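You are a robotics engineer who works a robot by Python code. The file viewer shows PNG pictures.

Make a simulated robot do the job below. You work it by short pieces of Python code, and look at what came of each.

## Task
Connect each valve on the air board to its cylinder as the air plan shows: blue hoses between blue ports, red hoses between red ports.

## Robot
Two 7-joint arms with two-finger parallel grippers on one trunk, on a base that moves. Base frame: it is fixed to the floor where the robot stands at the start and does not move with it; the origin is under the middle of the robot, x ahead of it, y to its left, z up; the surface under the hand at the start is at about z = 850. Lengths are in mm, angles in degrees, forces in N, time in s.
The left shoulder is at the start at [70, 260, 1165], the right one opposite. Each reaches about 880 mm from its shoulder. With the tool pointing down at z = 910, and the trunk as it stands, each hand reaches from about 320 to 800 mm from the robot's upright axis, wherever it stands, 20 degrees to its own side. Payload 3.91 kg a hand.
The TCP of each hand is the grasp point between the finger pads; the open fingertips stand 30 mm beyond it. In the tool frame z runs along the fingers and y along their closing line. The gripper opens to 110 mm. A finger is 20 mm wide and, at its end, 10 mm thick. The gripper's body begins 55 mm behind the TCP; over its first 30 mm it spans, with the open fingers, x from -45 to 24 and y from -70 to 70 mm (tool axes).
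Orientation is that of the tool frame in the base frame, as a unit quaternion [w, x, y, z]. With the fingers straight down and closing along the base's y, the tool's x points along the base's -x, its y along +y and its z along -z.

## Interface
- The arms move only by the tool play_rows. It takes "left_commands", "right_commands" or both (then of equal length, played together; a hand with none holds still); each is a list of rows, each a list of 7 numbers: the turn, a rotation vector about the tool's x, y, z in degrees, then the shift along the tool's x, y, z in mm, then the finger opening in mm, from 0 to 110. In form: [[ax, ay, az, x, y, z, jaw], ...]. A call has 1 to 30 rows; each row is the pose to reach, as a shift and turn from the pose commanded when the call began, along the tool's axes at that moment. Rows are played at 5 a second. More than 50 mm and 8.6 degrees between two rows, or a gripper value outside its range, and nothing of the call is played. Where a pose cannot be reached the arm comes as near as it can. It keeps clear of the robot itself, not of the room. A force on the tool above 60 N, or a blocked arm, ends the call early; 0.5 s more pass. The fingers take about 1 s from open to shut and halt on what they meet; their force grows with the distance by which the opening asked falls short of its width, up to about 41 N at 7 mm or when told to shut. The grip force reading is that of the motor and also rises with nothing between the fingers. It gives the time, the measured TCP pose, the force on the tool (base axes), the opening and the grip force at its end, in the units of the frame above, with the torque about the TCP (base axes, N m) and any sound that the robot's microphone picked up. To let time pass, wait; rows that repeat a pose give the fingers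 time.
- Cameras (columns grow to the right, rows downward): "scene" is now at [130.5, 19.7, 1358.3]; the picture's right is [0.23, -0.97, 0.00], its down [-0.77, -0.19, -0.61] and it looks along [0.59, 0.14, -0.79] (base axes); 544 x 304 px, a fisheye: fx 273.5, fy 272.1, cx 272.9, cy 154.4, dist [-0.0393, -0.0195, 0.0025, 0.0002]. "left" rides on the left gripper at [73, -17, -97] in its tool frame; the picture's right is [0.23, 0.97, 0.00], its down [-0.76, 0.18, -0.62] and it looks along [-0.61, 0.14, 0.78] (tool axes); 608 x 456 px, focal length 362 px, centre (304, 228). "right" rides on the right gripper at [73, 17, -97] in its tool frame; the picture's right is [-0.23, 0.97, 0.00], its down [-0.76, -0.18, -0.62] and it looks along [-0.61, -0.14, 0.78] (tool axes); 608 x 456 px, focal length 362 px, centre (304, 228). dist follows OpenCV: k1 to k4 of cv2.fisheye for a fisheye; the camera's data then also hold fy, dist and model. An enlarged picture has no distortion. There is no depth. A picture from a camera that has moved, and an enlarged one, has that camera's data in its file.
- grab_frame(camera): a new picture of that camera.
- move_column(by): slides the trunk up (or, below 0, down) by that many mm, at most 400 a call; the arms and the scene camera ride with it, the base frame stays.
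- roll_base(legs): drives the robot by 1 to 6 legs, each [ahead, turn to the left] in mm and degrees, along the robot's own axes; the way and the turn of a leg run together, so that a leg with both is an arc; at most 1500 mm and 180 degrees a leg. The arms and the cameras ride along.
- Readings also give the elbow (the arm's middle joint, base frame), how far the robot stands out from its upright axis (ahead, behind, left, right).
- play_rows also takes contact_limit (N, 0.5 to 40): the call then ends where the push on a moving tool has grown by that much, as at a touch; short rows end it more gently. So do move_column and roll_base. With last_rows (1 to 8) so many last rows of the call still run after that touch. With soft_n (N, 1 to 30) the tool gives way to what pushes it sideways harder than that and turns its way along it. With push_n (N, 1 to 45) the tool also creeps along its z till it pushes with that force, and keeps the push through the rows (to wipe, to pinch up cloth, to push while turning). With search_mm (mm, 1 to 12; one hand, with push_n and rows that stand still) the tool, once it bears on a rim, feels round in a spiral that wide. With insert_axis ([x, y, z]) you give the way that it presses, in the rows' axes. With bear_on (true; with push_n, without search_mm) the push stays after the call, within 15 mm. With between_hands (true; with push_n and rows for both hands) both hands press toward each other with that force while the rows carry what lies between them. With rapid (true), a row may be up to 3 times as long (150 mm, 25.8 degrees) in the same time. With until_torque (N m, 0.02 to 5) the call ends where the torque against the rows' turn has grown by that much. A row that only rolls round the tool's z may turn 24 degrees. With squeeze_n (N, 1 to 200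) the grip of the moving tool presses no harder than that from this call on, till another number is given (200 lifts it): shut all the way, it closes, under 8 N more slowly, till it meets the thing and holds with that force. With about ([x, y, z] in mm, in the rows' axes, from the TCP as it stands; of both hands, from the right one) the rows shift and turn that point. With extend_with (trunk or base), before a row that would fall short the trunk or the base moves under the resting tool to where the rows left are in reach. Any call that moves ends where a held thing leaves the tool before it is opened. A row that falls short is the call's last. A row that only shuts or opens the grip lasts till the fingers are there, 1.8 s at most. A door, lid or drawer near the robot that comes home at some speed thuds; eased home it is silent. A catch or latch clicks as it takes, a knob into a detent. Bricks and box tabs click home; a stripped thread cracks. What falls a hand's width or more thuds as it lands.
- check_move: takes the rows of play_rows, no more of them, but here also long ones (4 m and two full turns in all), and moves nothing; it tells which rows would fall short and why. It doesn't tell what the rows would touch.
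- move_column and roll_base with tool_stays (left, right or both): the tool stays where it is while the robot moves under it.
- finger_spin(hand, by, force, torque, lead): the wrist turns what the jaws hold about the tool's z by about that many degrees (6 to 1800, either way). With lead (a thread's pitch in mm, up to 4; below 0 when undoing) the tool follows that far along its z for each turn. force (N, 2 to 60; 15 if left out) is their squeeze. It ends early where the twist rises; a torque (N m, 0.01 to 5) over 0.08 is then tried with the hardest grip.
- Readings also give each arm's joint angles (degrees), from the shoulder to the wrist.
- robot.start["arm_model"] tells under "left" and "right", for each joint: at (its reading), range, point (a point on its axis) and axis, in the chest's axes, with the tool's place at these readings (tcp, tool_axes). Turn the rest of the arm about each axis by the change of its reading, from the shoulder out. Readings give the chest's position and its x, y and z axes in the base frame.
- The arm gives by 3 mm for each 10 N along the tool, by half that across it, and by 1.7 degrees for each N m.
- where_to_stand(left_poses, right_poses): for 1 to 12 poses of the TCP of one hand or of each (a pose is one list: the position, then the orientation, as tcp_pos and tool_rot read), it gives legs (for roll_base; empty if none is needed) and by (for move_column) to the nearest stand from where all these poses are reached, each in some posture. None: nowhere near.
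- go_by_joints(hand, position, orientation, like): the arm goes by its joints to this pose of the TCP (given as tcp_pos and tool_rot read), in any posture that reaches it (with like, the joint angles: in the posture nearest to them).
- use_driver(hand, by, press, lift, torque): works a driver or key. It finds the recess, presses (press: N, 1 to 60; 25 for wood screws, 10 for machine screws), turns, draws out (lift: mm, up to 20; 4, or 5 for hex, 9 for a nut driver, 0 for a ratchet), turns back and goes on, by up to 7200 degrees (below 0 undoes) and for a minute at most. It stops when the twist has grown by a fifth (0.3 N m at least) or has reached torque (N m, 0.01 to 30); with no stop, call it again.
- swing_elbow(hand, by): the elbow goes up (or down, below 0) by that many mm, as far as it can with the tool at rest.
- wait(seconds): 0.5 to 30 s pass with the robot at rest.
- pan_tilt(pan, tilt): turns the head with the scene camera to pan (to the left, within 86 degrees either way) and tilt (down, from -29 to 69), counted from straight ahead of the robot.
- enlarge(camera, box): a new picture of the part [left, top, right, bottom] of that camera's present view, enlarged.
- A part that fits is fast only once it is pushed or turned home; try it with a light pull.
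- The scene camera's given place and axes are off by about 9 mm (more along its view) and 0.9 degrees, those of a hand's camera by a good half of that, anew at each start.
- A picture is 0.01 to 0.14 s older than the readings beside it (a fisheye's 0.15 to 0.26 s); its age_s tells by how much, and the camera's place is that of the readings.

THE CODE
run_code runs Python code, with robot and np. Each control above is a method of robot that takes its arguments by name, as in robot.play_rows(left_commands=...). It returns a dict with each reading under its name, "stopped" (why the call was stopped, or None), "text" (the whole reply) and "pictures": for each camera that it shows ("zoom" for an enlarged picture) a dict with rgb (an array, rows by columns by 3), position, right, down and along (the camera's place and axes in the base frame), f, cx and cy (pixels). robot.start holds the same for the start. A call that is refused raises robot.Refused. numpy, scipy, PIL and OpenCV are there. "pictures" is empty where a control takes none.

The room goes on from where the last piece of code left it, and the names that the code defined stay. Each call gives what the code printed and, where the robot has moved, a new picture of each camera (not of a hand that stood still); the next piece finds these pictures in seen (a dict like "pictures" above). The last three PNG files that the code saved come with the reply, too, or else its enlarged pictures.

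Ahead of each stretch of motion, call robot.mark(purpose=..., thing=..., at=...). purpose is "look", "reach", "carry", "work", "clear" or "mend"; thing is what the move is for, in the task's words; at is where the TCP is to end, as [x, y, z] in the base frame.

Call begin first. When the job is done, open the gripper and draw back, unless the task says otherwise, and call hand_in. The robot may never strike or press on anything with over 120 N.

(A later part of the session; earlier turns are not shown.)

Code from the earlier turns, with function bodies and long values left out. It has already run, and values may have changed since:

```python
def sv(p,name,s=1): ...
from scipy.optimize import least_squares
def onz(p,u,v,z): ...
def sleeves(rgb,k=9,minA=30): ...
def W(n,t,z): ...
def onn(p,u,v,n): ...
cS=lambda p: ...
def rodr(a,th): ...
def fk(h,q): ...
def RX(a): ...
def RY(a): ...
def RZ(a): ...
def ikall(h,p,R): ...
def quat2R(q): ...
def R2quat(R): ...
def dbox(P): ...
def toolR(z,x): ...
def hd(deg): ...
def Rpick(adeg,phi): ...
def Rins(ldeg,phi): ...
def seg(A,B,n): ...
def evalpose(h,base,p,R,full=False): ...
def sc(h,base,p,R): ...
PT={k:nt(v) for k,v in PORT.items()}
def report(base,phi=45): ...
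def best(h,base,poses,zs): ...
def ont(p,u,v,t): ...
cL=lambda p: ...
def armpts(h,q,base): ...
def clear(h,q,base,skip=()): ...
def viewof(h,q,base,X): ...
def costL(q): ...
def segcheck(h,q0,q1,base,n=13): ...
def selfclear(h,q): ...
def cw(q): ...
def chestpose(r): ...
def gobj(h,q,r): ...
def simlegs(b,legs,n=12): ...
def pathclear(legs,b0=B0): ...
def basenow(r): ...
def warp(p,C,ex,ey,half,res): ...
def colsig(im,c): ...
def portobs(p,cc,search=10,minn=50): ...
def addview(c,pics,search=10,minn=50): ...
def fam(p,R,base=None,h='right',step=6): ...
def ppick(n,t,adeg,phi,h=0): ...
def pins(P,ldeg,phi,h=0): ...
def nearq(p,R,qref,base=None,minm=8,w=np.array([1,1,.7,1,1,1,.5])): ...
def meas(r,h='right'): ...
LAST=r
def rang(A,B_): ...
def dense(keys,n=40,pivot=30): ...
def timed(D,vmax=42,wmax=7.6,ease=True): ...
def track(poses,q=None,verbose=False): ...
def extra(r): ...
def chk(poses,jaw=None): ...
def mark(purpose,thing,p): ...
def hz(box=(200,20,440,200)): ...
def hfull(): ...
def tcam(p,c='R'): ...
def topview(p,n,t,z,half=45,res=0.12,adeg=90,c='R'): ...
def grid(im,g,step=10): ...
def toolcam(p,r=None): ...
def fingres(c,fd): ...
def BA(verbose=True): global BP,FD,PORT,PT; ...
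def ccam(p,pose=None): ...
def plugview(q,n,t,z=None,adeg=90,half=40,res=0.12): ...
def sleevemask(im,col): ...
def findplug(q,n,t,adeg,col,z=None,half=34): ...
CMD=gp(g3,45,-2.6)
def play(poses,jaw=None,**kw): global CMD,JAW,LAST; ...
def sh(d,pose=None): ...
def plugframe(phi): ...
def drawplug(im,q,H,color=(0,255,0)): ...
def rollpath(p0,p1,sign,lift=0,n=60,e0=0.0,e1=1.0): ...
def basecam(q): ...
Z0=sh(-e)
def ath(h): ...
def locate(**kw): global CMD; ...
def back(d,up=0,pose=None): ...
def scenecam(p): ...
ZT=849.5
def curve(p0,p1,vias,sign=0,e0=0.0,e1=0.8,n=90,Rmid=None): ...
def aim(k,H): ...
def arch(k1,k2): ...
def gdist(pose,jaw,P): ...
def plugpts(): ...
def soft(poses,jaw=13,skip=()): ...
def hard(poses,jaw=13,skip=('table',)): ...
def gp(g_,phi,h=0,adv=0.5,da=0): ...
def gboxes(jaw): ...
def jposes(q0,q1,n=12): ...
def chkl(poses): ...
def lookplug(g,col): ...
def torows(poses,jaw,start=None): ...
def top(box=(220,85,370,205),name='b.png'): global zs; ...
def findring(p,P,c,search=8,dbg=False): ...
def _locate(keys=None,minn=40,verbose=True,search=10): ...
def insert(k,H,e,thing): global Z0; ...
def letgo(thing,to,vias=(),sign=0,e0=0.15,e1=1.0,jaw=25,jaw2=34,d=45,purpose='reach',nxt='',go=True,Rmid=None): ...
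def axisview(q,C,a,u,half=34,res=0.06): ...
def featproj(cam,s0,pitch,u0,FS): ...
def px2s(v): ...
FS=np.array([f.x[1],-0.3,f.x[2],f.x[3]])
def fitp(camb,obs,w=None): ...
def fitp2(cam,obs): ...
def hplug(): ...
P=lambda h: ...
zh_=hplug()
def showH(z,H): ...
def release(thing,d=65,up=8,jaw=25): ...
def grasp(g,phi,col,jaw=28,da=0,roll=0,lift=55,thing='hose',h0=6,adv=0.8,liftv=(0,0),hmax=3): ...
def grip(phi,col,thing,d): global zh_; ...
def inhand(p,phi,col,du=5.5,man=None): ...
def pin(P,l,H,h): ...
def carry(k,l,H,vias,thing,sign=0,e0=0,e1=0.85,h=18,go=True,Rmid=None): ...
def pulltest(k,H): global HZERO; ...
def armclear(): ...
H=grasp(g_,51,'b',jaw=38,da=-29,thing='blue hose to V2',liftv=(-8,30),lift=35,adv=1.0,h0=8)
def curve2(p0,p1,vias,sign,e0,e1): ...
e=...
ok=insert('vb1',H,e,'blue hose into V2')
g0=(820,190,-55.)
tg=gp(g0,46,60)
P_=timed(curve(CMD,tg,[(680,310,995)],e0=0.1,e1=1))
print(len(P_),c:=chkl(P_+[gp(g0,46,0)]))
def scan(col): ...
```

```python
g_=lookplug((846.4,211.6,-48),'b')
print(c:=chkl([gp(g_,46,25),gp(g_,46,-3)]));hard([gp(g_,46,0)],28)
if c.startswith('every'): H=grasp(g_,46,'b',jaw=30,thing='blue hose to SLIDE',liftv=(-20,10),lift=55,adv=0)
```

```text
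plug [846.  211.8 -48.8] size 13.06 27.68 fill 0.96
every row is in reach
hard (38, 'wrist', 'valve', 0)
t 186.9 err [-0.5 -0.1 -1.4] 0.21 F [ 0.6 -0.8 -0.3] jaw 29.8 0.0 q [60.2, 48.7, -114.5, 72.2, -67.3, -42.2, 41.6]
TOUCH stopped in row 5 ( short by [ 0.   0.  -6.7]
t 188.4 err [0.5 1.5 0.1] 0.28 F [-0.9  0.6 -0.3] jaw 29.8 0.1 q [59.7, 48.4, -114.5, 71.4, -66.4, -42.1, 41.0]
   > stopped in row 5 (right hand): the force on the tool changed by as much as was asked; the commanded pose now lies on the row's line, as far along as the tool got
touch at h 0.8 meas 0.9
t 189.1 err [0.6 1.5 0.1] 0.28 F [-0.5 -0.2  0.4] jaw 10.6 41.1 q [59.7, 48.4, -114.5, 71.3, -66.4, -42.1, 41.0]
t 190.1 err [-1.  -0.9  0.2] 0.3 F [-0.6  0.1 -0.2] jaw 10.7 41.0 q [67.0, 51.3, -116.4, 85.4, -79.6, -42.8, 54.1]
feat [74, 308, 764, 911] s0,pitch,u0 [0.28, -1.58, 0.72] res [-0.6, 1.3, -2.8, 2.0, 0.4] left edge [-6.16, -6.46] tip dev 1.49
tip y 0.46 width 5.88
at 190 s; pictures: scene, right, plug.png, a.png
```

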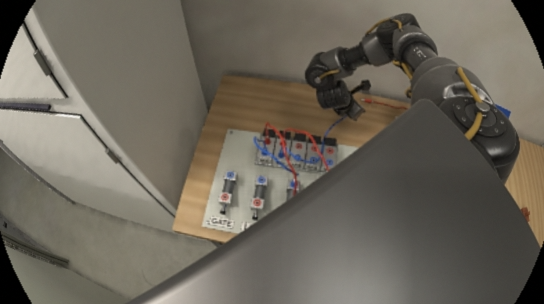

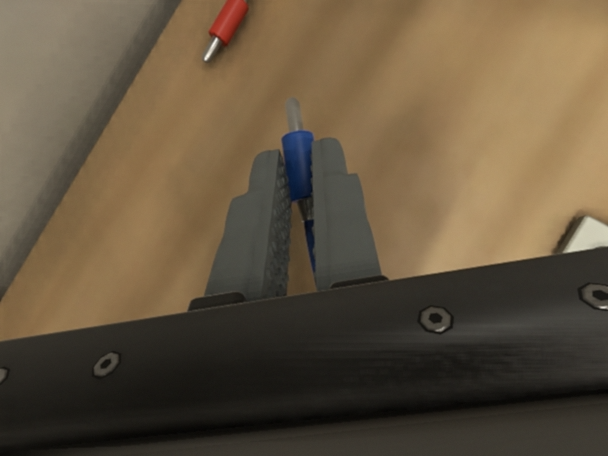

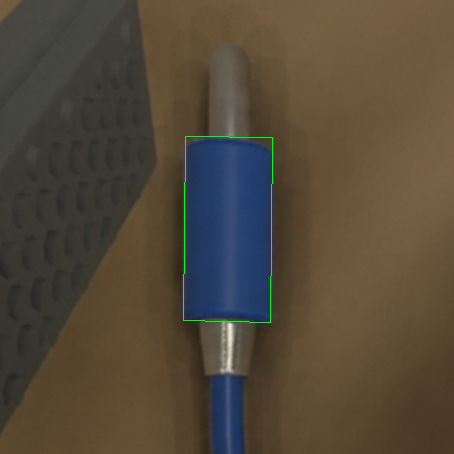

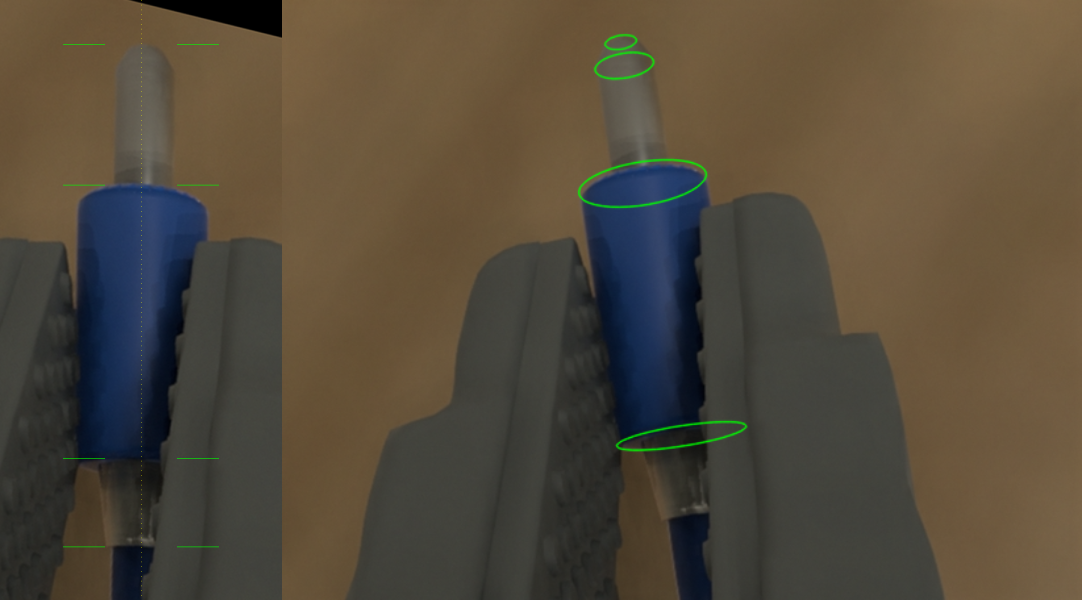

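```python
FLAT=True
def fitp2(cam,obs):
    f=least_squares(lambda x:np.r_[(featproj(cam,*x,FS)-obs)/0.12,x[2]/(0.6 if FLAT else 2.0),x[1]/(1.2 if FLAT else 20)],[0,0,0.]);return f.x,None,f.fun
H=inhand(zh_,46,'b')
e=carry('cb3',275,H,[(710,250,975),(570,270,970)],'blue hose to SLIDE',e0=0,e1=0.8)
```

```text
feat [74, 308, 764, 911] s0,pitch,u0 [0.33, -1.53, 0.53] res [-0.8, 0.7, -1.6, 1.6, 0.9, -1.3] left edge [-6.16, -6.46] tip dev 1.28
tip y 0.46 width 5.88
16 every row is in reach
arches {} plugs (55, 'fing', 15)
hard (38, 'fing', 'cyl', 15)
 seated: arches {} plugs (44, 'fing', 0)
t 193.8 err [ 2.  -1.6 -0.8] 0.09 F [-0.7 -0.8 -0.1] jaw 10.6 41.3 q [37.6, 80.9, -127.4, 122.5, 32.0, -2.5, 32.9]
rings [('cr0', 72, 10.6), ('vr0', 46, 10.5), ('cr1', 72, 10.5), ('vb1', 58, 10.5), ('vr1', 51, 10.5), ('cr2', 50, 10.5), ('vb2', 72, 10.6), ('vr2', 72, 10.6), ('cr3', 44, 10.5), ('cb3', 72, 10.5), ('vb3', 72, 10.5), ('vr3', 72, 10.6), ('vb4', 72, 10.5)] 
  off [1.72, 0.89, -0.8, 0.04, 0.06, 0.05] sd [0.05, 0.06, 0.06] cost 0.7
tip - port [ 1.7  0.9 17.2] axis [-0.001, -0.001, -1.0]
at 194 s; pictures: scene, right, a.png, b.png
```

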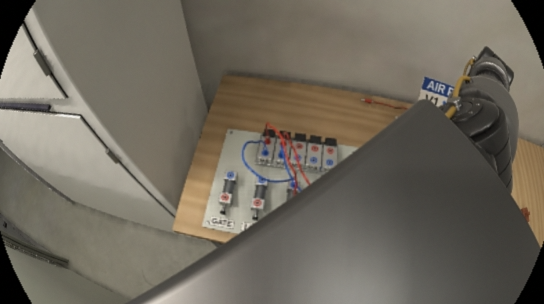

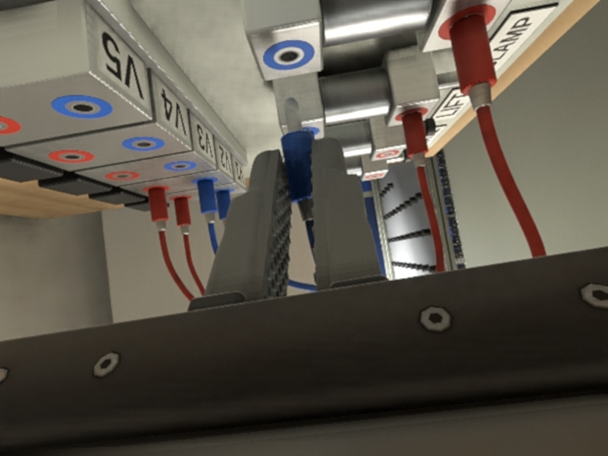

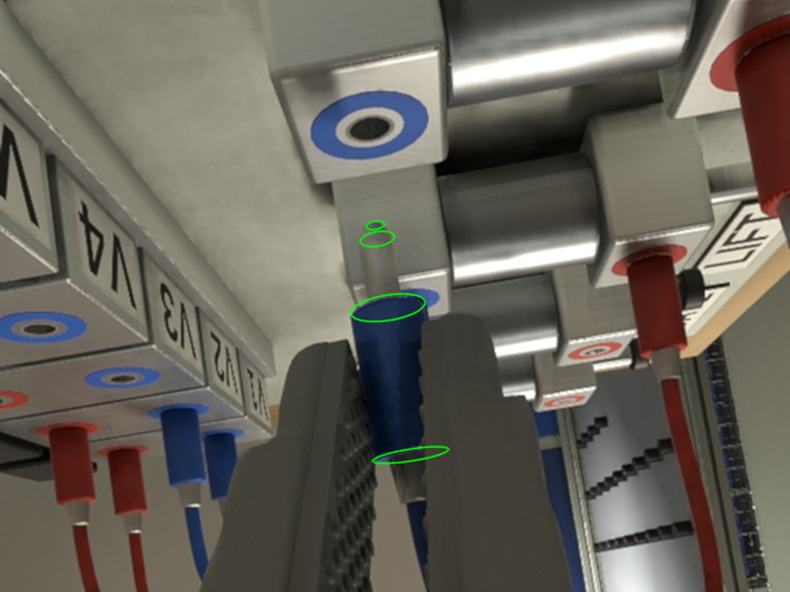

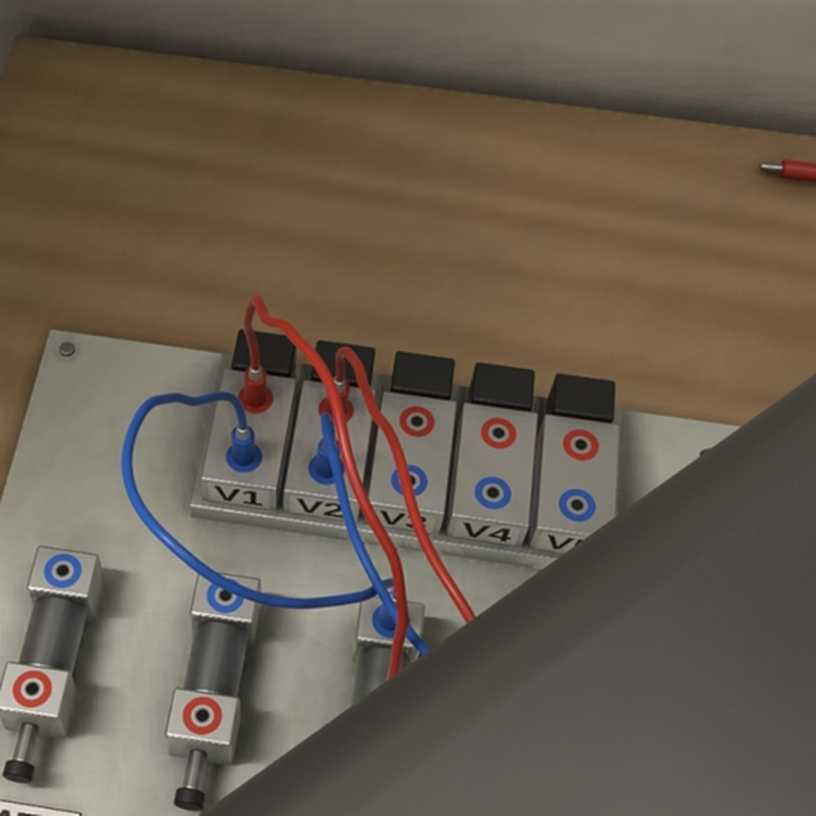

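```python
ok=insert('cb3',H,e,'blue hose into SLIDE');print(ok)
if ok:
    HALF=[];arch('vb1','cb3');r=release('blue hose in SLIDE');top()
```

```text
t 194.6 err [ 1.3 -0.7  1.1] 0.09 F [-0.6 -0.4 -0.3] jaw 10.6 40.6 q [33.1, 79.2, -123.9, 120.3, 32.9, -2.1, 33.0]
at mouth [-1.1 -0.4  4.3]
t 196.1 err [ 1.  -1.2  1. ] 0.29 F [0.5 0.3 2.8] jaw 10.6 41.0 q [32.1, 77.7, -123.7, 118.3, 34.1, -1.5, 33.5]
t 197.9 err [ 0.3 -1.3  4.7] 0.86 F [ 1.7 -3.1 17.6] jaw 10.6 41.2 q [30.7, 76.0, -123.5, 116.0, 35.9, -0.6, 34.0]
   > heard: snap
t 198.8 err [ 0.4 -0.5 -2.7] 0.23 F [-0.2  1.9 -9. ] jaw 10.6 41.2 q [31.4, 76.5, -123.2, 116.9, 34.2, -1.8, 34.0]
pull -9.0 tip - port [ -0.5  -0.1 -15.1]
True
t 199.5 err [ 1.9 -0.5  0.5] 0.18 F [-0.6  0.1  0. ] jaw 23.7 0.1 q [31.1, 76.3, -123.1, 116.3, 34.5, -1.0, 34.3]
t 200.7 err [ 0.3  1.1 -1. ] 0.15 F [-1.4 -0.6 -0.1] jaw 24.8 0.1 q [30.8, 87.8, -123.4, 122.3, 31.8, 4.9, 31.4]
at 201 s; pictures: scene, right, a.png, b.png
```

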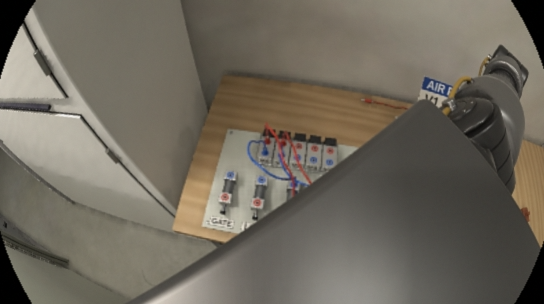

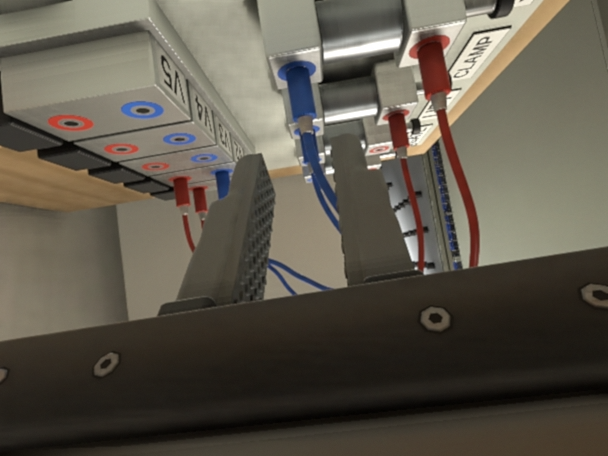

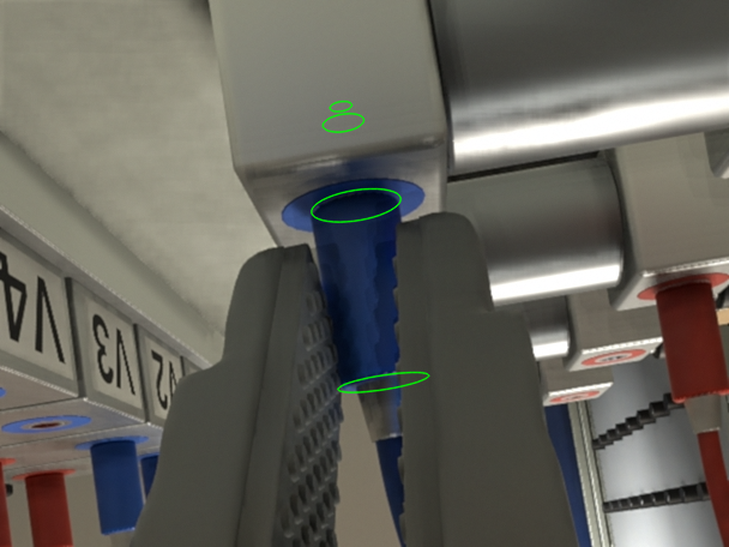

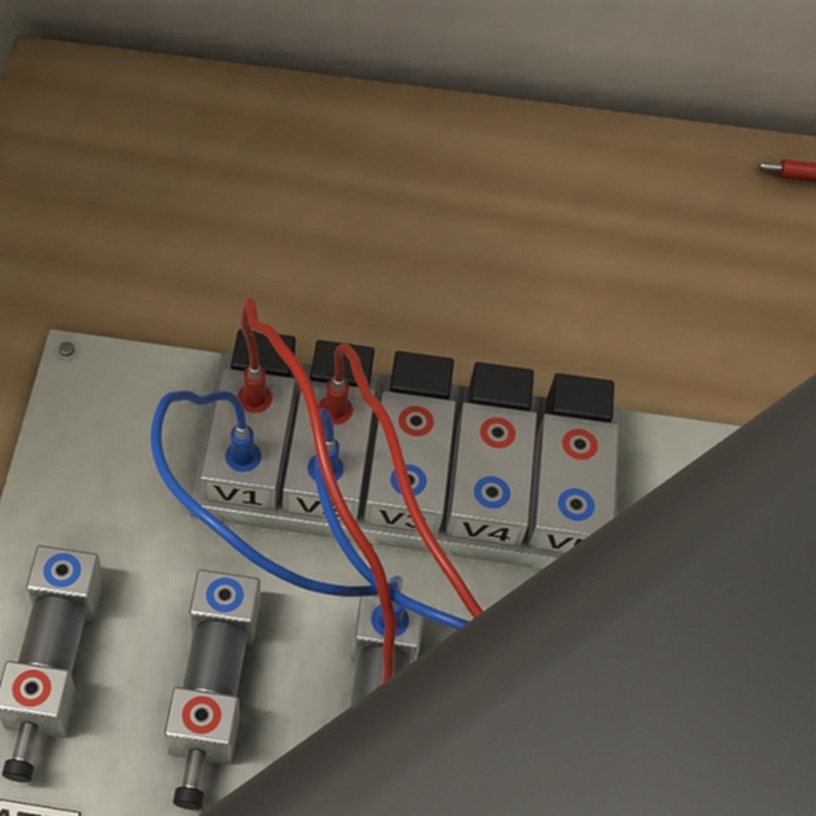

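```python
gJ=(925.3,160,-90.)
for phi,da in ((45,38),(42,36),(45,42)):
    p=gp(gJ,phi,0,adv=7,da=da);hard([p],30);print(chkl(timed(dense([CMD,sh([0,0,60],p),p]))))
tg=gp(gJ,43,35,adv=7,da=40);tg=sh([-8,0,0],tg)
P_=timed(curve(CMD,tg,[(680,235,985),(830,195,960)],e0=0.1,e1=0.85));print(len(P_),chkl(P_+[gp(gJ,43,-2,adv=7,da=40)]));soft(P_,36);hard(P_,36)
fam(*gp(gJ,43,0,adv=7,da=40));fam(*gp((860,385,-90),43,0,adv=7,da=32))
```

```text
hard (5, 'body', 'wall', 0)
every row is in reach
hard (5, 'body', 'wall', 0)
every row is in reach
hard (10, 'body', 'wall', 0)
every row is in reach
18 every row is in reach
arches {} plugs (66, 'fing', 0)
hard (15, 'fing', 'wall', 17)
   [  19.6   20.7   16.1   49.7   50.9  -47.5 -152.3] 19 68 [ 551.8  252.7 1093.4]
   [  14.8   28.     0.2   52.7   43.4  -60.1 -132. ] 36 60 [ 555.6  205.8 1098.8]
   [ 36.8   7.7  67.6  52.6  43.8 -12.5 162.7] 9 86 [ 568.1  357.7 1123.9]
   [ 14.3  46.8 -25.   59.1 -13.1 -71.6 -60. ] 43 86 [ 603.7  127.5 1160.6]
   [ 28.3  52.2 -49.9  53.9 -40.1 -62.8 -24. ] 37 86 [ 646.3  145.4 1202.8]
   [ 48.1  51.5 -91.   49.5 -51.6 -45.    5.7] 32 84 [ 680.9  190.7 1240.2]
   [  66.    40.9 -146.6   51.4  -47.1  -17.6   40. ] 0 86 [ 699.   268.6 1269.6]
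   [  34.    19.   -41.8   40.3   44.6  -86.6 -100. ] 24 47 [ 579.   334.4 1124.6]
   [ 32.7  23.7 -42.8  48.   23.7 -91.3 -80. ] 23 64 [ 591.3  305.3 1127.6]
   [  38.1    9.5  -25.    24.5   62.1  -67.5 -122.5] 8 45 [ 562.6  394.  1135.9]
   [ 39.9  26.1 -41.2  41.6 -42.2 -87.5 -21.8] 25 80 [ 623.9  316.  1161.3]
   [ 54.2  -4.4  82.5  33.5  54.5  24.7 172. ] 0 80 [ 568.5  467.7 1195. ]
   [ 54.3  19.7 -74.2  18.9 -64.6 -58.9   8. ] 2 80 [ 632.1  393.5 1206.9]
   [ 67.4  -4.4 141.9  50.1  -9.9  36.4 112. ] 5 80 [ 581.5  497.4 1246. ]
at 201 s; pictures: scene
```

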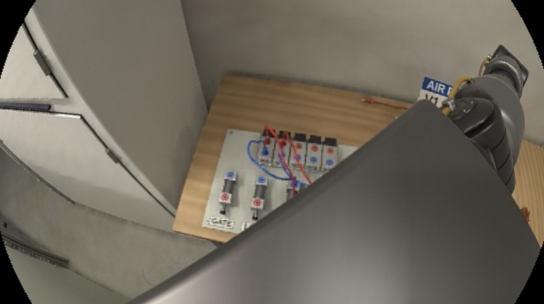

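```python
mark('reach','red hose behind the plan',gp(gJ,43,0,adv=7,da=40)[0])
r=play(P_,np.linspace(25,44,len(P_)));armclear()
g_=lookplug(gJ,'r')
q=ccam(hfull(),(CMD[0],meas(LAST)[1]));im,g=plugview(q,925,160,z=ZT,adeg=-90,half=60,res=0.2);sv(grid(im,g,10),'a.png',1.2)
```

```text
t 205.0 err [ 0.6 -0.7 -0.3] 0.27 F [ 1.5  0.1 -0.6] jaw 43.7 0.1 q [52.0, 56.5, -93.0, 61.0, -60.0, -47.9, 14.2]
arm clear 78 wall 13 elbow [ 694.7  169.5 1270.8]
plug [925.9 161.2 -90. ] size 13.35 27.3 fill 0.97
at 205 s; pictures: scene, right, plug.png, a.png
```

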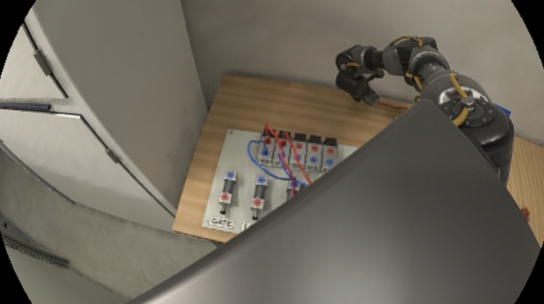

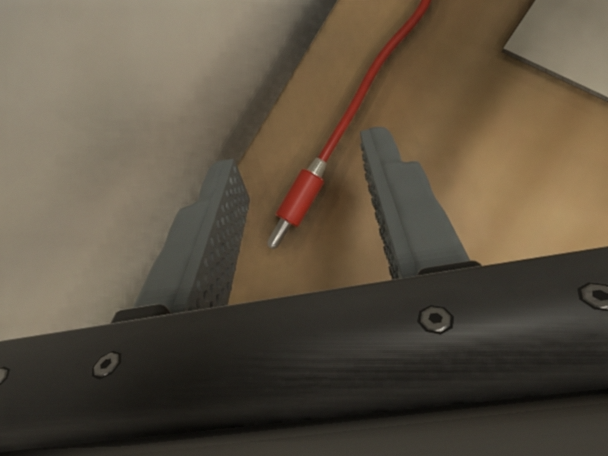

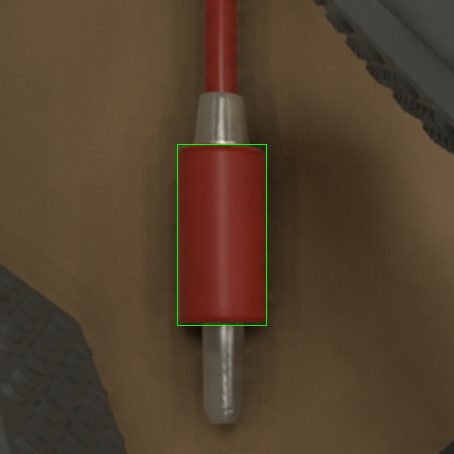

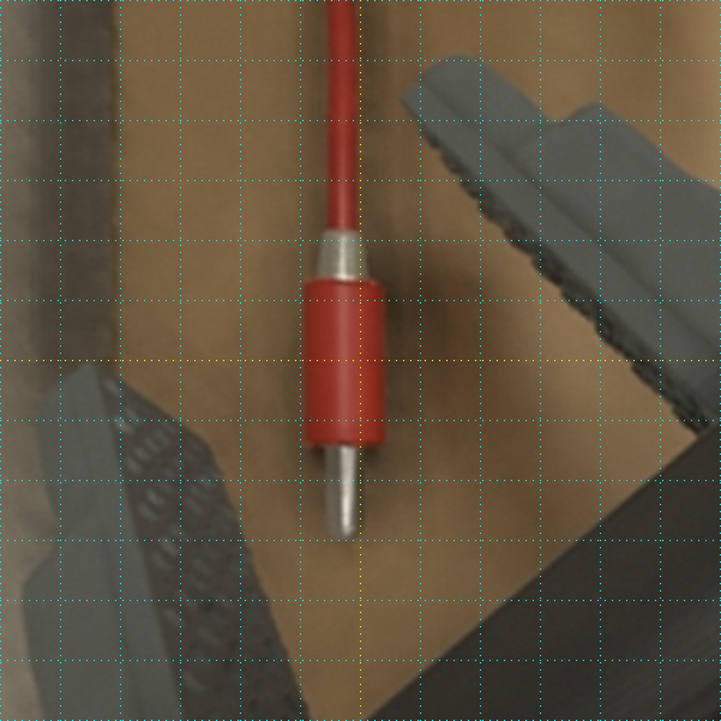

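```python
P=lambda h:gp(g_,43,h,adv=7,da=39)
r=play(timed(dense([CMD,P(18),P(7)]),vmax=20),34)
r=play([P(h) for h in np.r_[5,np.arange(3.5,-7,-1.2)]],contact_limit=2.5);ht=CMD[0][2]-P(0)[0][2];print('touch',ht)
if r['stopped'] and ht<3:
    r=play([CMD],0);sv(hplug(),'a.png')
    if 9.5<r['right_gripper_width']<15:
        tg=gp((858,395,-90),43,ht+1.2,adv=7,da=32)
        P_=timed(curve(CMD,tg,[(915,200,872),(885,330,874)],e0=0.3,e1=1),vmax=32);print(c:=chkl(P_));hard(P_,13)
        if c.startswith('every'):
            mark('carry','red hose, out from behind the plan',tg[0]);r=play(P_);armclear()
```

```text
t 206.0 err [-0.5 -1.9 -2.5] 0.42 F [-1.   0.2 -0.5] jaw 34.0 0.1 q [50.0, 51.7, -93.9, 50.8, -54.2, -44.4, 9.7]
TOUCH stopped in row 7 ( short by [ 0.   0.  -5.8]
t 207.8 err [-0.5 -0.9 -0. ] 0.32 F [ 0.7  0.4 -0.4] jaw 34.0 0.1 q [49.5, 50.9, -94.0, 49.2, -52.9, -43.8, 8.8]
   > stopped in row 7 (right hand): the force on the tool changed by as much as was asked; the commanded pose now lies on the row's line, as far along as the tool got
touch -0.34000000000003183
t 208.6 err [0.2 1.6 0.4] 0.32 F [-1.1  0.6  2.1] jaw 10.7 40.8 q [49.5, 50.8, -94.0, 49.2, -53.1, -43.9, 8.9]
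every row is in reach
hard (12, 'body', 'wall', 0)
t 211.0 err [-0.6  1.   1.1] 0.31 F [-0.3 -0.2 -0.4] jaw 10.7 40.6 q [56.1, 15.6, -80.9, 12.9, -65.6, -52.7, 10.3]
arm clear 73 valve 13 elbow [ 624.6  419.9 1212.1]
at 211 s; pictures: scene, right, a.png
```

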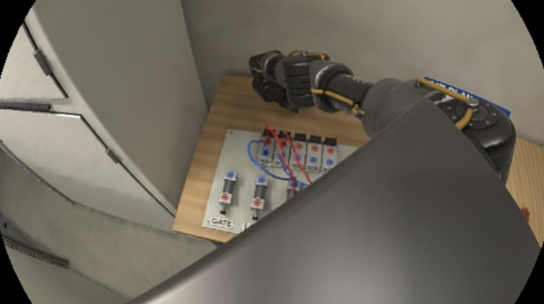

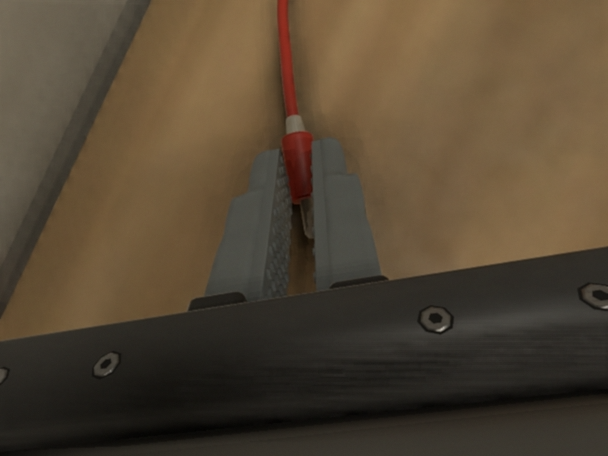

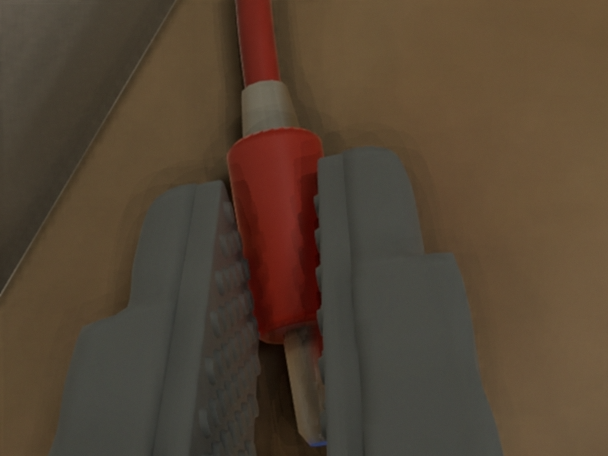

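```python
mark('clear','red hose',CMD[0]+[0,0,25])
r=play([CMD],32)
zz=hz((220,80,380,260));g2=findplug(ccam(zz,(CMD[0],meas(LAST)[1])),858,395,-58,'r')
gJ2=(g2[0],g2[1],g2[2]+180);da=103-gJ2[2]
tg=gp(gJ2,45,35,da=da)
D=dense([CMD,sh([0,0,22])],12)[:-1]+curve(sh([0,0,22]),tg,[(862,385,915)],Rmid=[Rpick(20,50)],e0=0,e1=1)
P_=timed(D);print(len(P_),c:=chkl(P_+[gp(gJ2,45,-2,da=da)]));soft(P_,36);hard(P_,36);fam(*gp(gJ2,45,0,da=da),step=8);track(P_,verbose=True)
```

```text
t 211.8 err [-0.2  1.1  0.9] 0.31 F [0.6 0.4 0.5] jaw 31.8 0.0 q [56.1, 15.5, -80.8, 12.9, -65.5, -52.7, 10.2]
plug [862.4 388.6 -61. ] size 13.28 28.67 fill 0.93
24 every row is in reach
arches {} plugs (79, 'wrist', 3)
hard (4, 'body', 'wall', 23)
   [ 39.2  23.6  79.6  28.  -10.6 -89.3  64. ] 11 14 [ 628.   275.5 1158.4]
   [ 38.4  25.3  79.7  24.8 -19.3 -87.5  71.9] 8 14 [ 629.8  263.6 1159.5]
   [ 38.   26.7  79.2  22.  -23.7 -85.8  76. ] 5 14 [ 632.3  255.  1161.9]
   [ 41.8  23.3  77.7  27.6  12.  -89.1  44. ] 11 14 [ 635.6  286.  1168.3]
   [ 43.3  24.8  77.5  24.   20.7 -87.   36. ] 8 14 [ 643.9  282.6 1177.9]
   [  46.7   46.8 -114.9   24.8   19.4   58.9 -108. ] 8 14 [ 667.5  206.4 1212.7]
   [  47.5   45.3  -93.7   21.6  -24.2   60.  -147.3] 5 14 [ 672.5  224.4 1217.8]
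   [  47.4   47.2  -97.    26.2  -16.4   58.5 -140. ] 10 14 [ 673.9  212.2 1222.1]
   [  47.8   48.5 -106.6   29.1    1.6   57.9 -124. ] 13 14 [ 673.8  202.6 1223.9]
0 [ 55.3  22.  -71.3  24.6 -71.9 -62.5  13.4] 8 (np.float64(21.797435624729587), 'table')
1 [ 50.4  27.2 -61.8  39.7 -76.  -72.5  12.1] 8 (np.float64(27.081553482162576), 'table')
2 [ 44.2  31.4 -52.5  52.2 -75.3 -80.    4.3] 8 (np.float64(31.26420345881752), 'table')
3 [ 43.2  35.4 -56.   60.9 -75.7 -77.5   3. ] 8 (np.float64(35.37912423674675), 'table')
4 [ 42.3  39.8 -59.6  69.3 -72.3 -75.   -1.6] 11 (np.float64(39.37331090411783), 'table')
5 [ 42.4  44.4 -64.4  76.8 -65.9 -71.9  -8. ] 18 (np.float64(43.19128211408474), 'table')
6 [ 43.5  49.2 -70.6  83.1 -56.9 -68.4 -16. ] 27 (np.float64(46.7294542172649), 'table')
7 [ 44.1  53.8 -75.3  88.2 -45.7 -65.  -26.9] 38 (np.float64(49.9715795442786), 'table')
8 [ 42.8  57.8 -77.2  91.8 -34.1 -61.3 -40. ] 49 (np.float64(52.806027187192285), 'table')
9 [ 41.1  61.1 -77.8  94.  -24.7 -56.3 -52. ] 50 (np.float64(55.2292175264306), 'table')
10 [ 41.3  63.9 -80.5  94.9 -17.9 -50.  -60.8] 49 (np.float64(57.20878786472622), 'table')
11 [ 42.7  66.2 -84.5  95.  -12.5 -43.1 -68. ] 49 (np.float64(58.44774688290045), 'table')
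12 [ 41.6  68.  -85.   94.3  -7.9 -36.1 -76. ] 49 (np.float64(58.82159114636306), 'table')
13 [ 37.8  69.2 -80.9  92.7  -6.  -28.6 -84. ] 51 (np.float64(58.543609701166815), 'table')
14 [ 32.   69.6 -73.5  90.4  -6.6 -20.7 -92. ] 53 (np.float64(57.617799429081856), 'table')
15 [ 28.8  69.6 -68.8  87.3  -7.9 -12.5 -98.9] 55 (np.float64(56.039910591773264), 'table')
16 [  30.8   69.7  -71.3   83.6   -8.    -4.  -104. ] 50 (np.float64(54.05167705334202), 'table')
17 [  35.8   69.4  -77.9   79.2   -7.3    4.7 -108. ] 46 (np.float64(51.37114412752385), 'wall')
18 [  34.1   67.8  -73.1   73.9  -12.1   13.  -116. ] 43 (np.float64(43.48040354418458), 'wall')
19 [  35.4   65.8  -72.    67.6  -17.    21.3 -124. ] 36 (np.float64(36.413606117913446), 'wall')
20 [  39.    63.3  -74.5   60.3  -21.7   29.7 -132. ] 27 (np.float64(30.27952778653821), 'wall')
21 [  44.    59.8  -79.9   51.4  -25.9   38.7 -140. ] 17 (np.float64(19.243886035544165), 'wall')
22 [  48.5   56.6  -87.6   43.9  -26.4   46.6 -144. ] 10 (np.float64(9.442733697771587), 'wall')
23 [  50.6   54.9  -92.7   40.5  -24.5   50.7 -144. ] 7 (np.float64(5.133090042357594), 'wall')
rows 24 worst margin (np.float64(7.0205769927407005), 23) jump 15 clear (np.float64(5.133090042357594), 'wall', 23) end q [  50.6   54.9  -92.7   40.5  -24.5   50.7 -144. ]
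at 212 s; pictures: scene, right, plug.png
```

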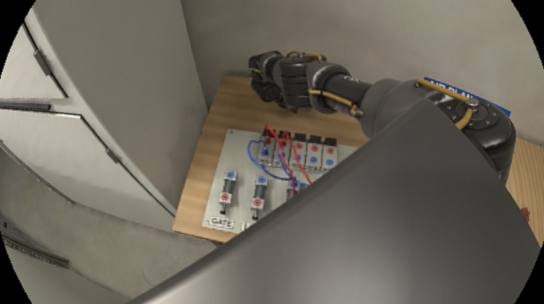

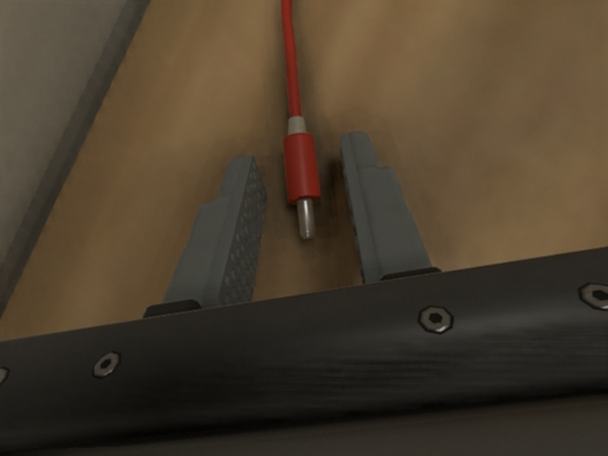

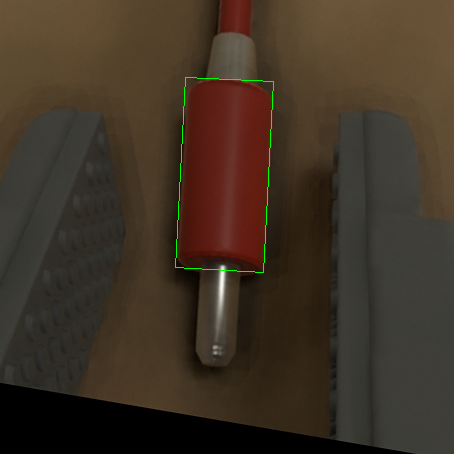

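```python
da=92-gJ2[2];tg=gp(gJ2,45,35,da=da)
D=dense([CMD,sh([0,0,22])],12)[:-1]+curve(sh([0,0,22]),tg,[(864,382,912)],Rmid=[Rpick(15,48)],e0=0,e1=1)
P_=timed(D);print(len(P_),c:=chkl(P_+[gp(gJ2,45,-2,da=da)]));hard(P_,40)
if c.startswith('every'):
    mark('reach','red hose for V3',gp(gJ2,45,0,da=da)[0]);r=play(P_,np.linspace(32,42,len(P_)));armclear();g_=lookplug(gJ2,'r')
```

```text
22 every row is in reach
hard (24, 'body', 'wall', 21)
t 216.8 err [-0.7 -1.1  1. ] 0.26 F [-0.3  0.4 -0.3] jaw 41.7 0.0 q [59.4, 59.7, -124.6, 56.3, 16.2, 35.7, -105.8]
arm clear 47 wall 12 elbow [ 696.8  154.6 1290. ]
plug [862.1 391.9 118.4] size 12.91 28.02 fill 0.94
at 217 s; pictures: scene, right, plug.png
```

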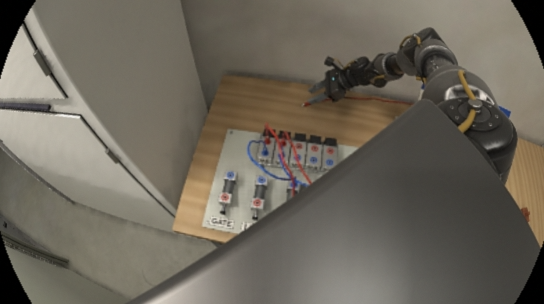

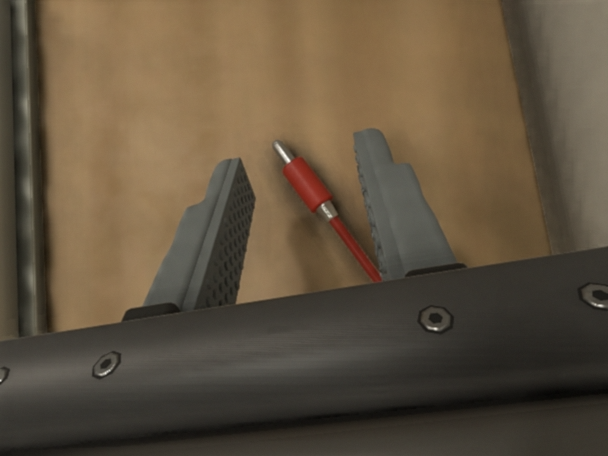

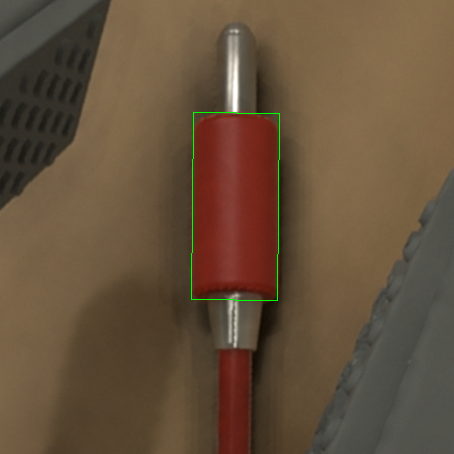

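```python
H=grasp(g_,45,'r',jaw=36,da=93-g_[2],thing='red hose to V3',liftv=(-8,30),lift=35,adv=0.5)
if H: P_=carry('vr2',280,H,[(835,520,905),(800,615,925),(760,520,965),(715,410,980),(665,370,965)],'red hose to V3',sign=1,e0=0.3,e1=0.92,go=False);print(np.array([p+30*R[:,2] for p,R in P_])[::2])
```

```text
t 217.9 err [-1.2  1.3  2.3] 0.21 F [ 0.1  0.3 -0.5] jaw 35.8 0.2 q [52.9, 55.0, -120.8, 47.1, 18.9, 39.6, -104.5]
TOUCH stopped in row 7 ( short by [ 0.  0. -7.]
t 219.8 err [ 0.5 -0.4  0.1] 0.25 F [-1.1  0.3  1. ] jaw 35.8 0.0 q [51.0, 53.7, -119.3, 44.0, 19.5, 40.8, -104.1]
   > stopped in row 7 (right hand): the force on the tool changed by as much as was asked; the commanded pose now lies on the row's line, as far along as the tool got
touch at h 1.1 meas 1.1
t 220.5 err [-0.6 -0.4 -0.8] 0.25 F [-0.1 -0.1  0.8] jaw 10.8 41.1 q [51.1, 53.8, -119.4, 44.4, 19.5, 40.6, -104.2]
t 221.6 err [-0.1 -1.4 -2.1] 0.25 F [ 0.3 -0.2  0.4] jaw 10.8 41.1 q [61.5, 57.4, -125.2, 58.2, 14.1, 33.1, -106.2]
feat [37, 264, 716, 865] s0,pitch,u0 [2.97, -0.52, 0.04] res [-0.6, 1.3, -2.2, 1.5, 0.1, -0.4] left edge [-6.82, -5.98] tip dev 0.29
tip y -0.44 width 5.88
30 every row is in reach
arches {} plugs (48, 'fing', 29)
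hard (35, 'body', 'wall', 0)
 seated: arches {} plugs (42, 'fing', 0)
[[851.9 445.2 895.7]
 [833.8 525.3 905.6]
 [812.3 599.9 916.5]
 [801.3 614.6 924. ]
 [789.9 607.4 933.9]
 [778.6 582.7 945.3]
 [767.9 548.5 956.8]
 [758.1 513.  966.9]
 [749.1 481.5 974.5]
 [739.1 453.5 979.3]
 [726.4 427.4 980.9]
 [708.9 402.  979. ]
 [687.7 379.8 973.9]
 [668.6 369.6 966.9]
 [653.1 393.2 954.2]]
at 222 s; pictures: scene, right, a.png
```

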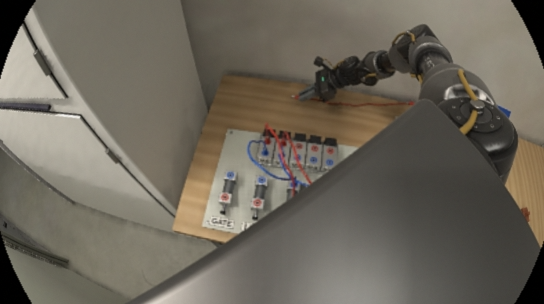

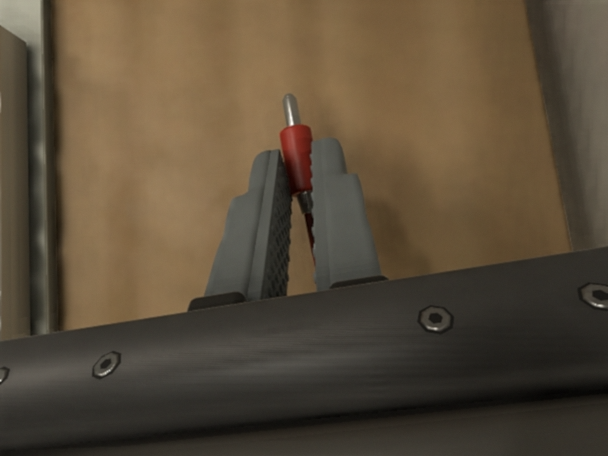

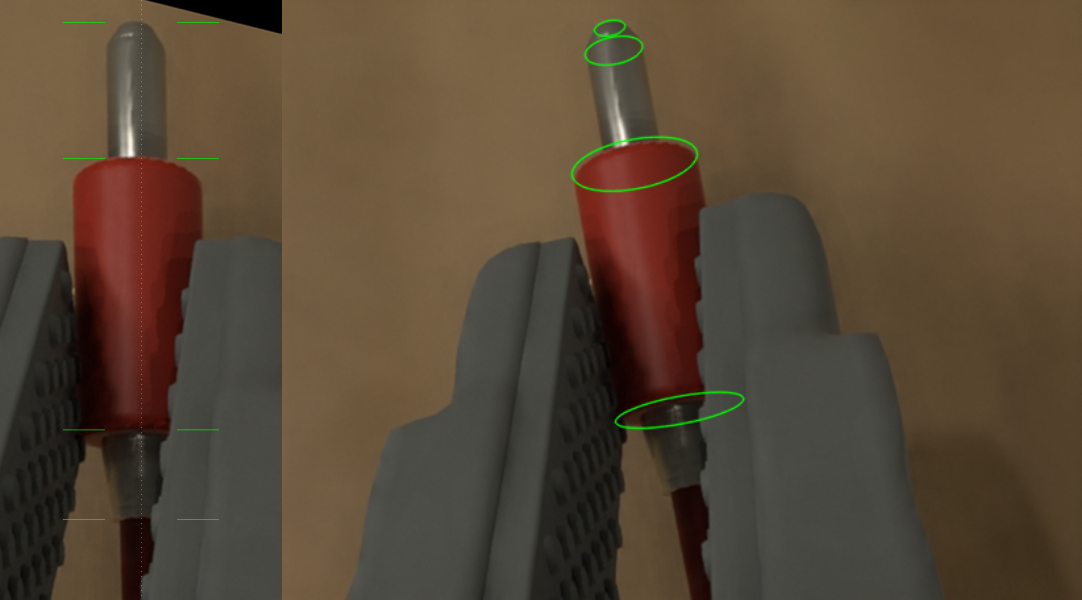

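```python
e=carry('vr2',280,H,[(835,520,905),(800,610,925),(760,520,965),(700,425,975)],'red hose to V3',sign=1,e0=0.3,e1=0.95);top((240,70,420,200))
```

```text
29 every row is in reach
arches {} plugs (48, 'fing', 28)
hard (35, 'body', 'wall', 0)
 seated: arches {} plugs (42, 'fing', 0)
t 227.9 err [ 2.6 -0.8 -0.8] 0.29 F [-0.4  0.1  0.3] jaw 10.8 41.2 q [41.4, 78.1, -93.8, 109.0, -5.8, 5.7, 50.1]
rings [('cr0', 72, 10.5), ('cr1', 54, 10.5), ('cb1', 66, 10.5), ('vb1', 56, 10.5), ('vr1', 44, 10.5), ('vr2', 72, 10.4)] 
  off [1.27, 0.46, -0.44, -0.12, -0.05, -0.04] sd [0.11, 0.36, 0.25] cost 0.9
tip - port [ 1.2  0.6 17.6] axis [-0.001, 0.002, -1.0]
at 228 s; pictures: scene, right, a.png, b.png
```

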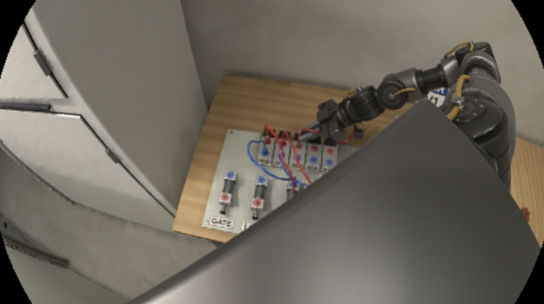

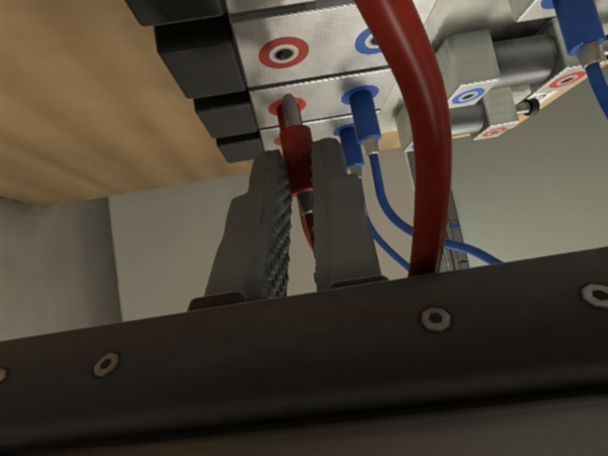

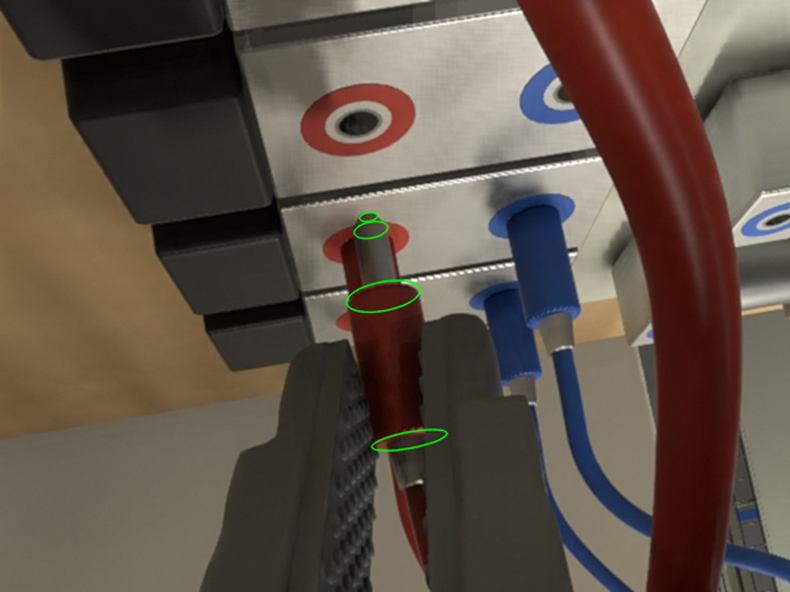

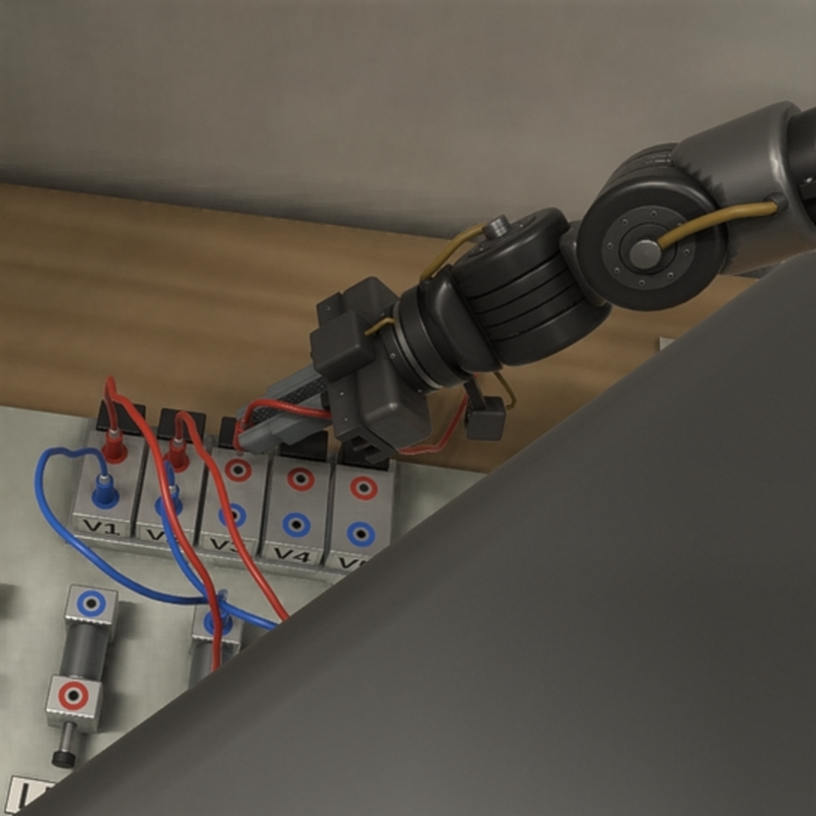

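```python
ok=insert('vr2',H,e,'red hose into V3');print(ok)
if ok:
    HALF=['vr2'];r=release('red hose in V3',d=70,up=5)
    g0=(858,195,-45.);tg=gp(g0,46,60)
    P_=timed(curve(CMD,tg,[(730,290,995)],e0=0.05,e1=1));print(len(P_),c:=chkl(P_+[gp(g0,46,0)]));soft(P_,40);hard(P_,56)
    if c.startswith('every'):
        mark('reach','other plug of the red hose',gp(g0,46,0)[0])
        r=play(P_,np.linspace(25,56,len(P_)));armclear();print(scan('r'))
```

```text
t 228.6 err [ 0.7 -2.5  0. ] 0.29 F [ 0.9  0.2 -0.8] jaw 10.8 41.3 q [39.9, 76.9, -94.3, 107.3, -4.2, 6.0, 49.2]
at mouth [-1.2 -1.   3.8]
t 230.0 err [ 0.6 -1.5  1.9] 0.29 F [-0.8 -1.4  3.2] jaw 10.8 41.3 q [41.9, 75.7, -97.8, 105.7, -2.6, 6.5, 49.4]
t 231.7 err [ 0.1 -1.3  5.7] 0.49 F [ 2.  -6.2 17.1] jaw 10.8 40.9 q [40.5, 74.4, -97.8, 103.8, -0.9, 7.1, 48.8]
   > heard: snap
t 232.8 err [ 0.2 -1.2 -3.3] 0.5 F [-1.2 -2.1 -8.9] jaw 10.8 41.8 q [41.2, 74.9, -97.5, 105.1, -2.6, 5.9, 49.1]
pull -8.9 tip - port [  0.    0.3 -12.7]
False
at 233 s; pictures: scene, right, a.png
```

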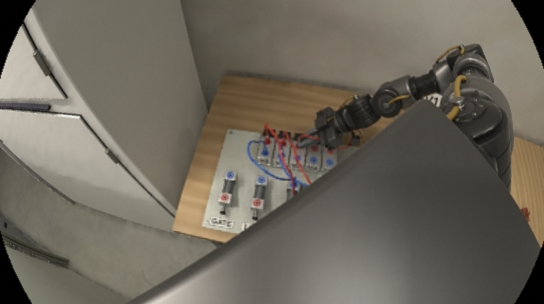

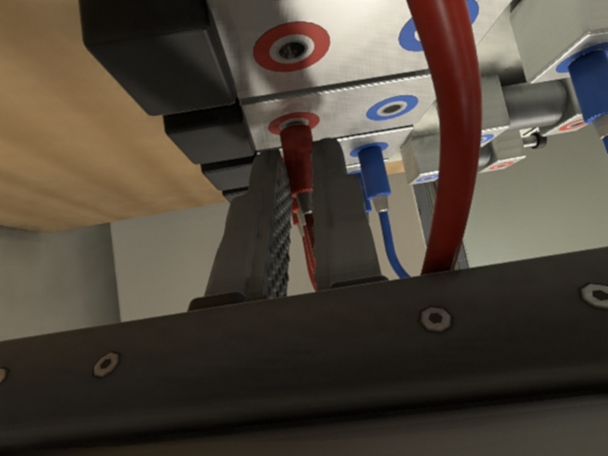

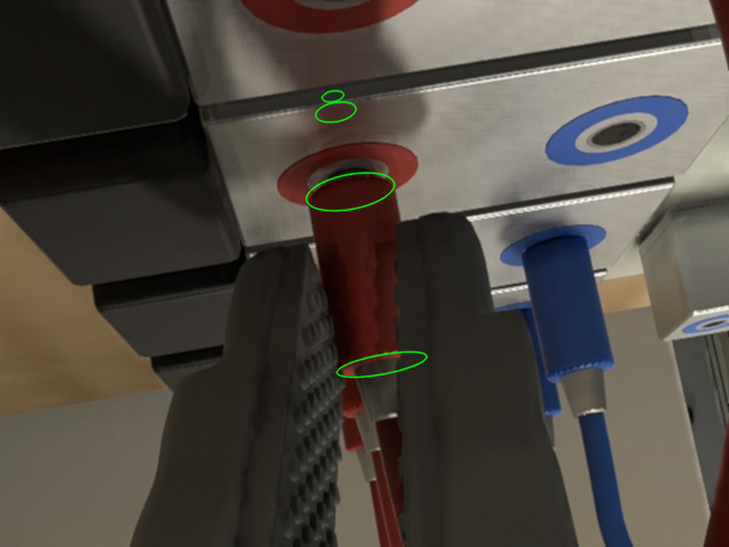

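```python
Z0=sh([0,-0.8,0],Z0)
r=play([sh([0,-0.13*(-14-h) if h<-14 else 0,0],ath(h)) for h in (-13,-16,-18.5,-20.5,-22,-23,-23)])
ps=locate(verbose=False,search=12);print(ps[0]+ps[1]@H['tip']-PT['vr2'])
zz=hz((200,60,400,260));sv(drawplug(zz['rgb'].copy(),toolcam(zz),H),'a.png',1.2)
```

```text
t 234.3 err [-0.3  0.   6.7] 1.03 F [-1.8 -5.5 16.9] jaw 10.8 41.1 q [40.0, 74.3, -97.4, 103.2, -0.6, 8.1, 48.5]
[  0.1   0.5 -15.1]
at 234 s; pictures: scene, right, a.png
```

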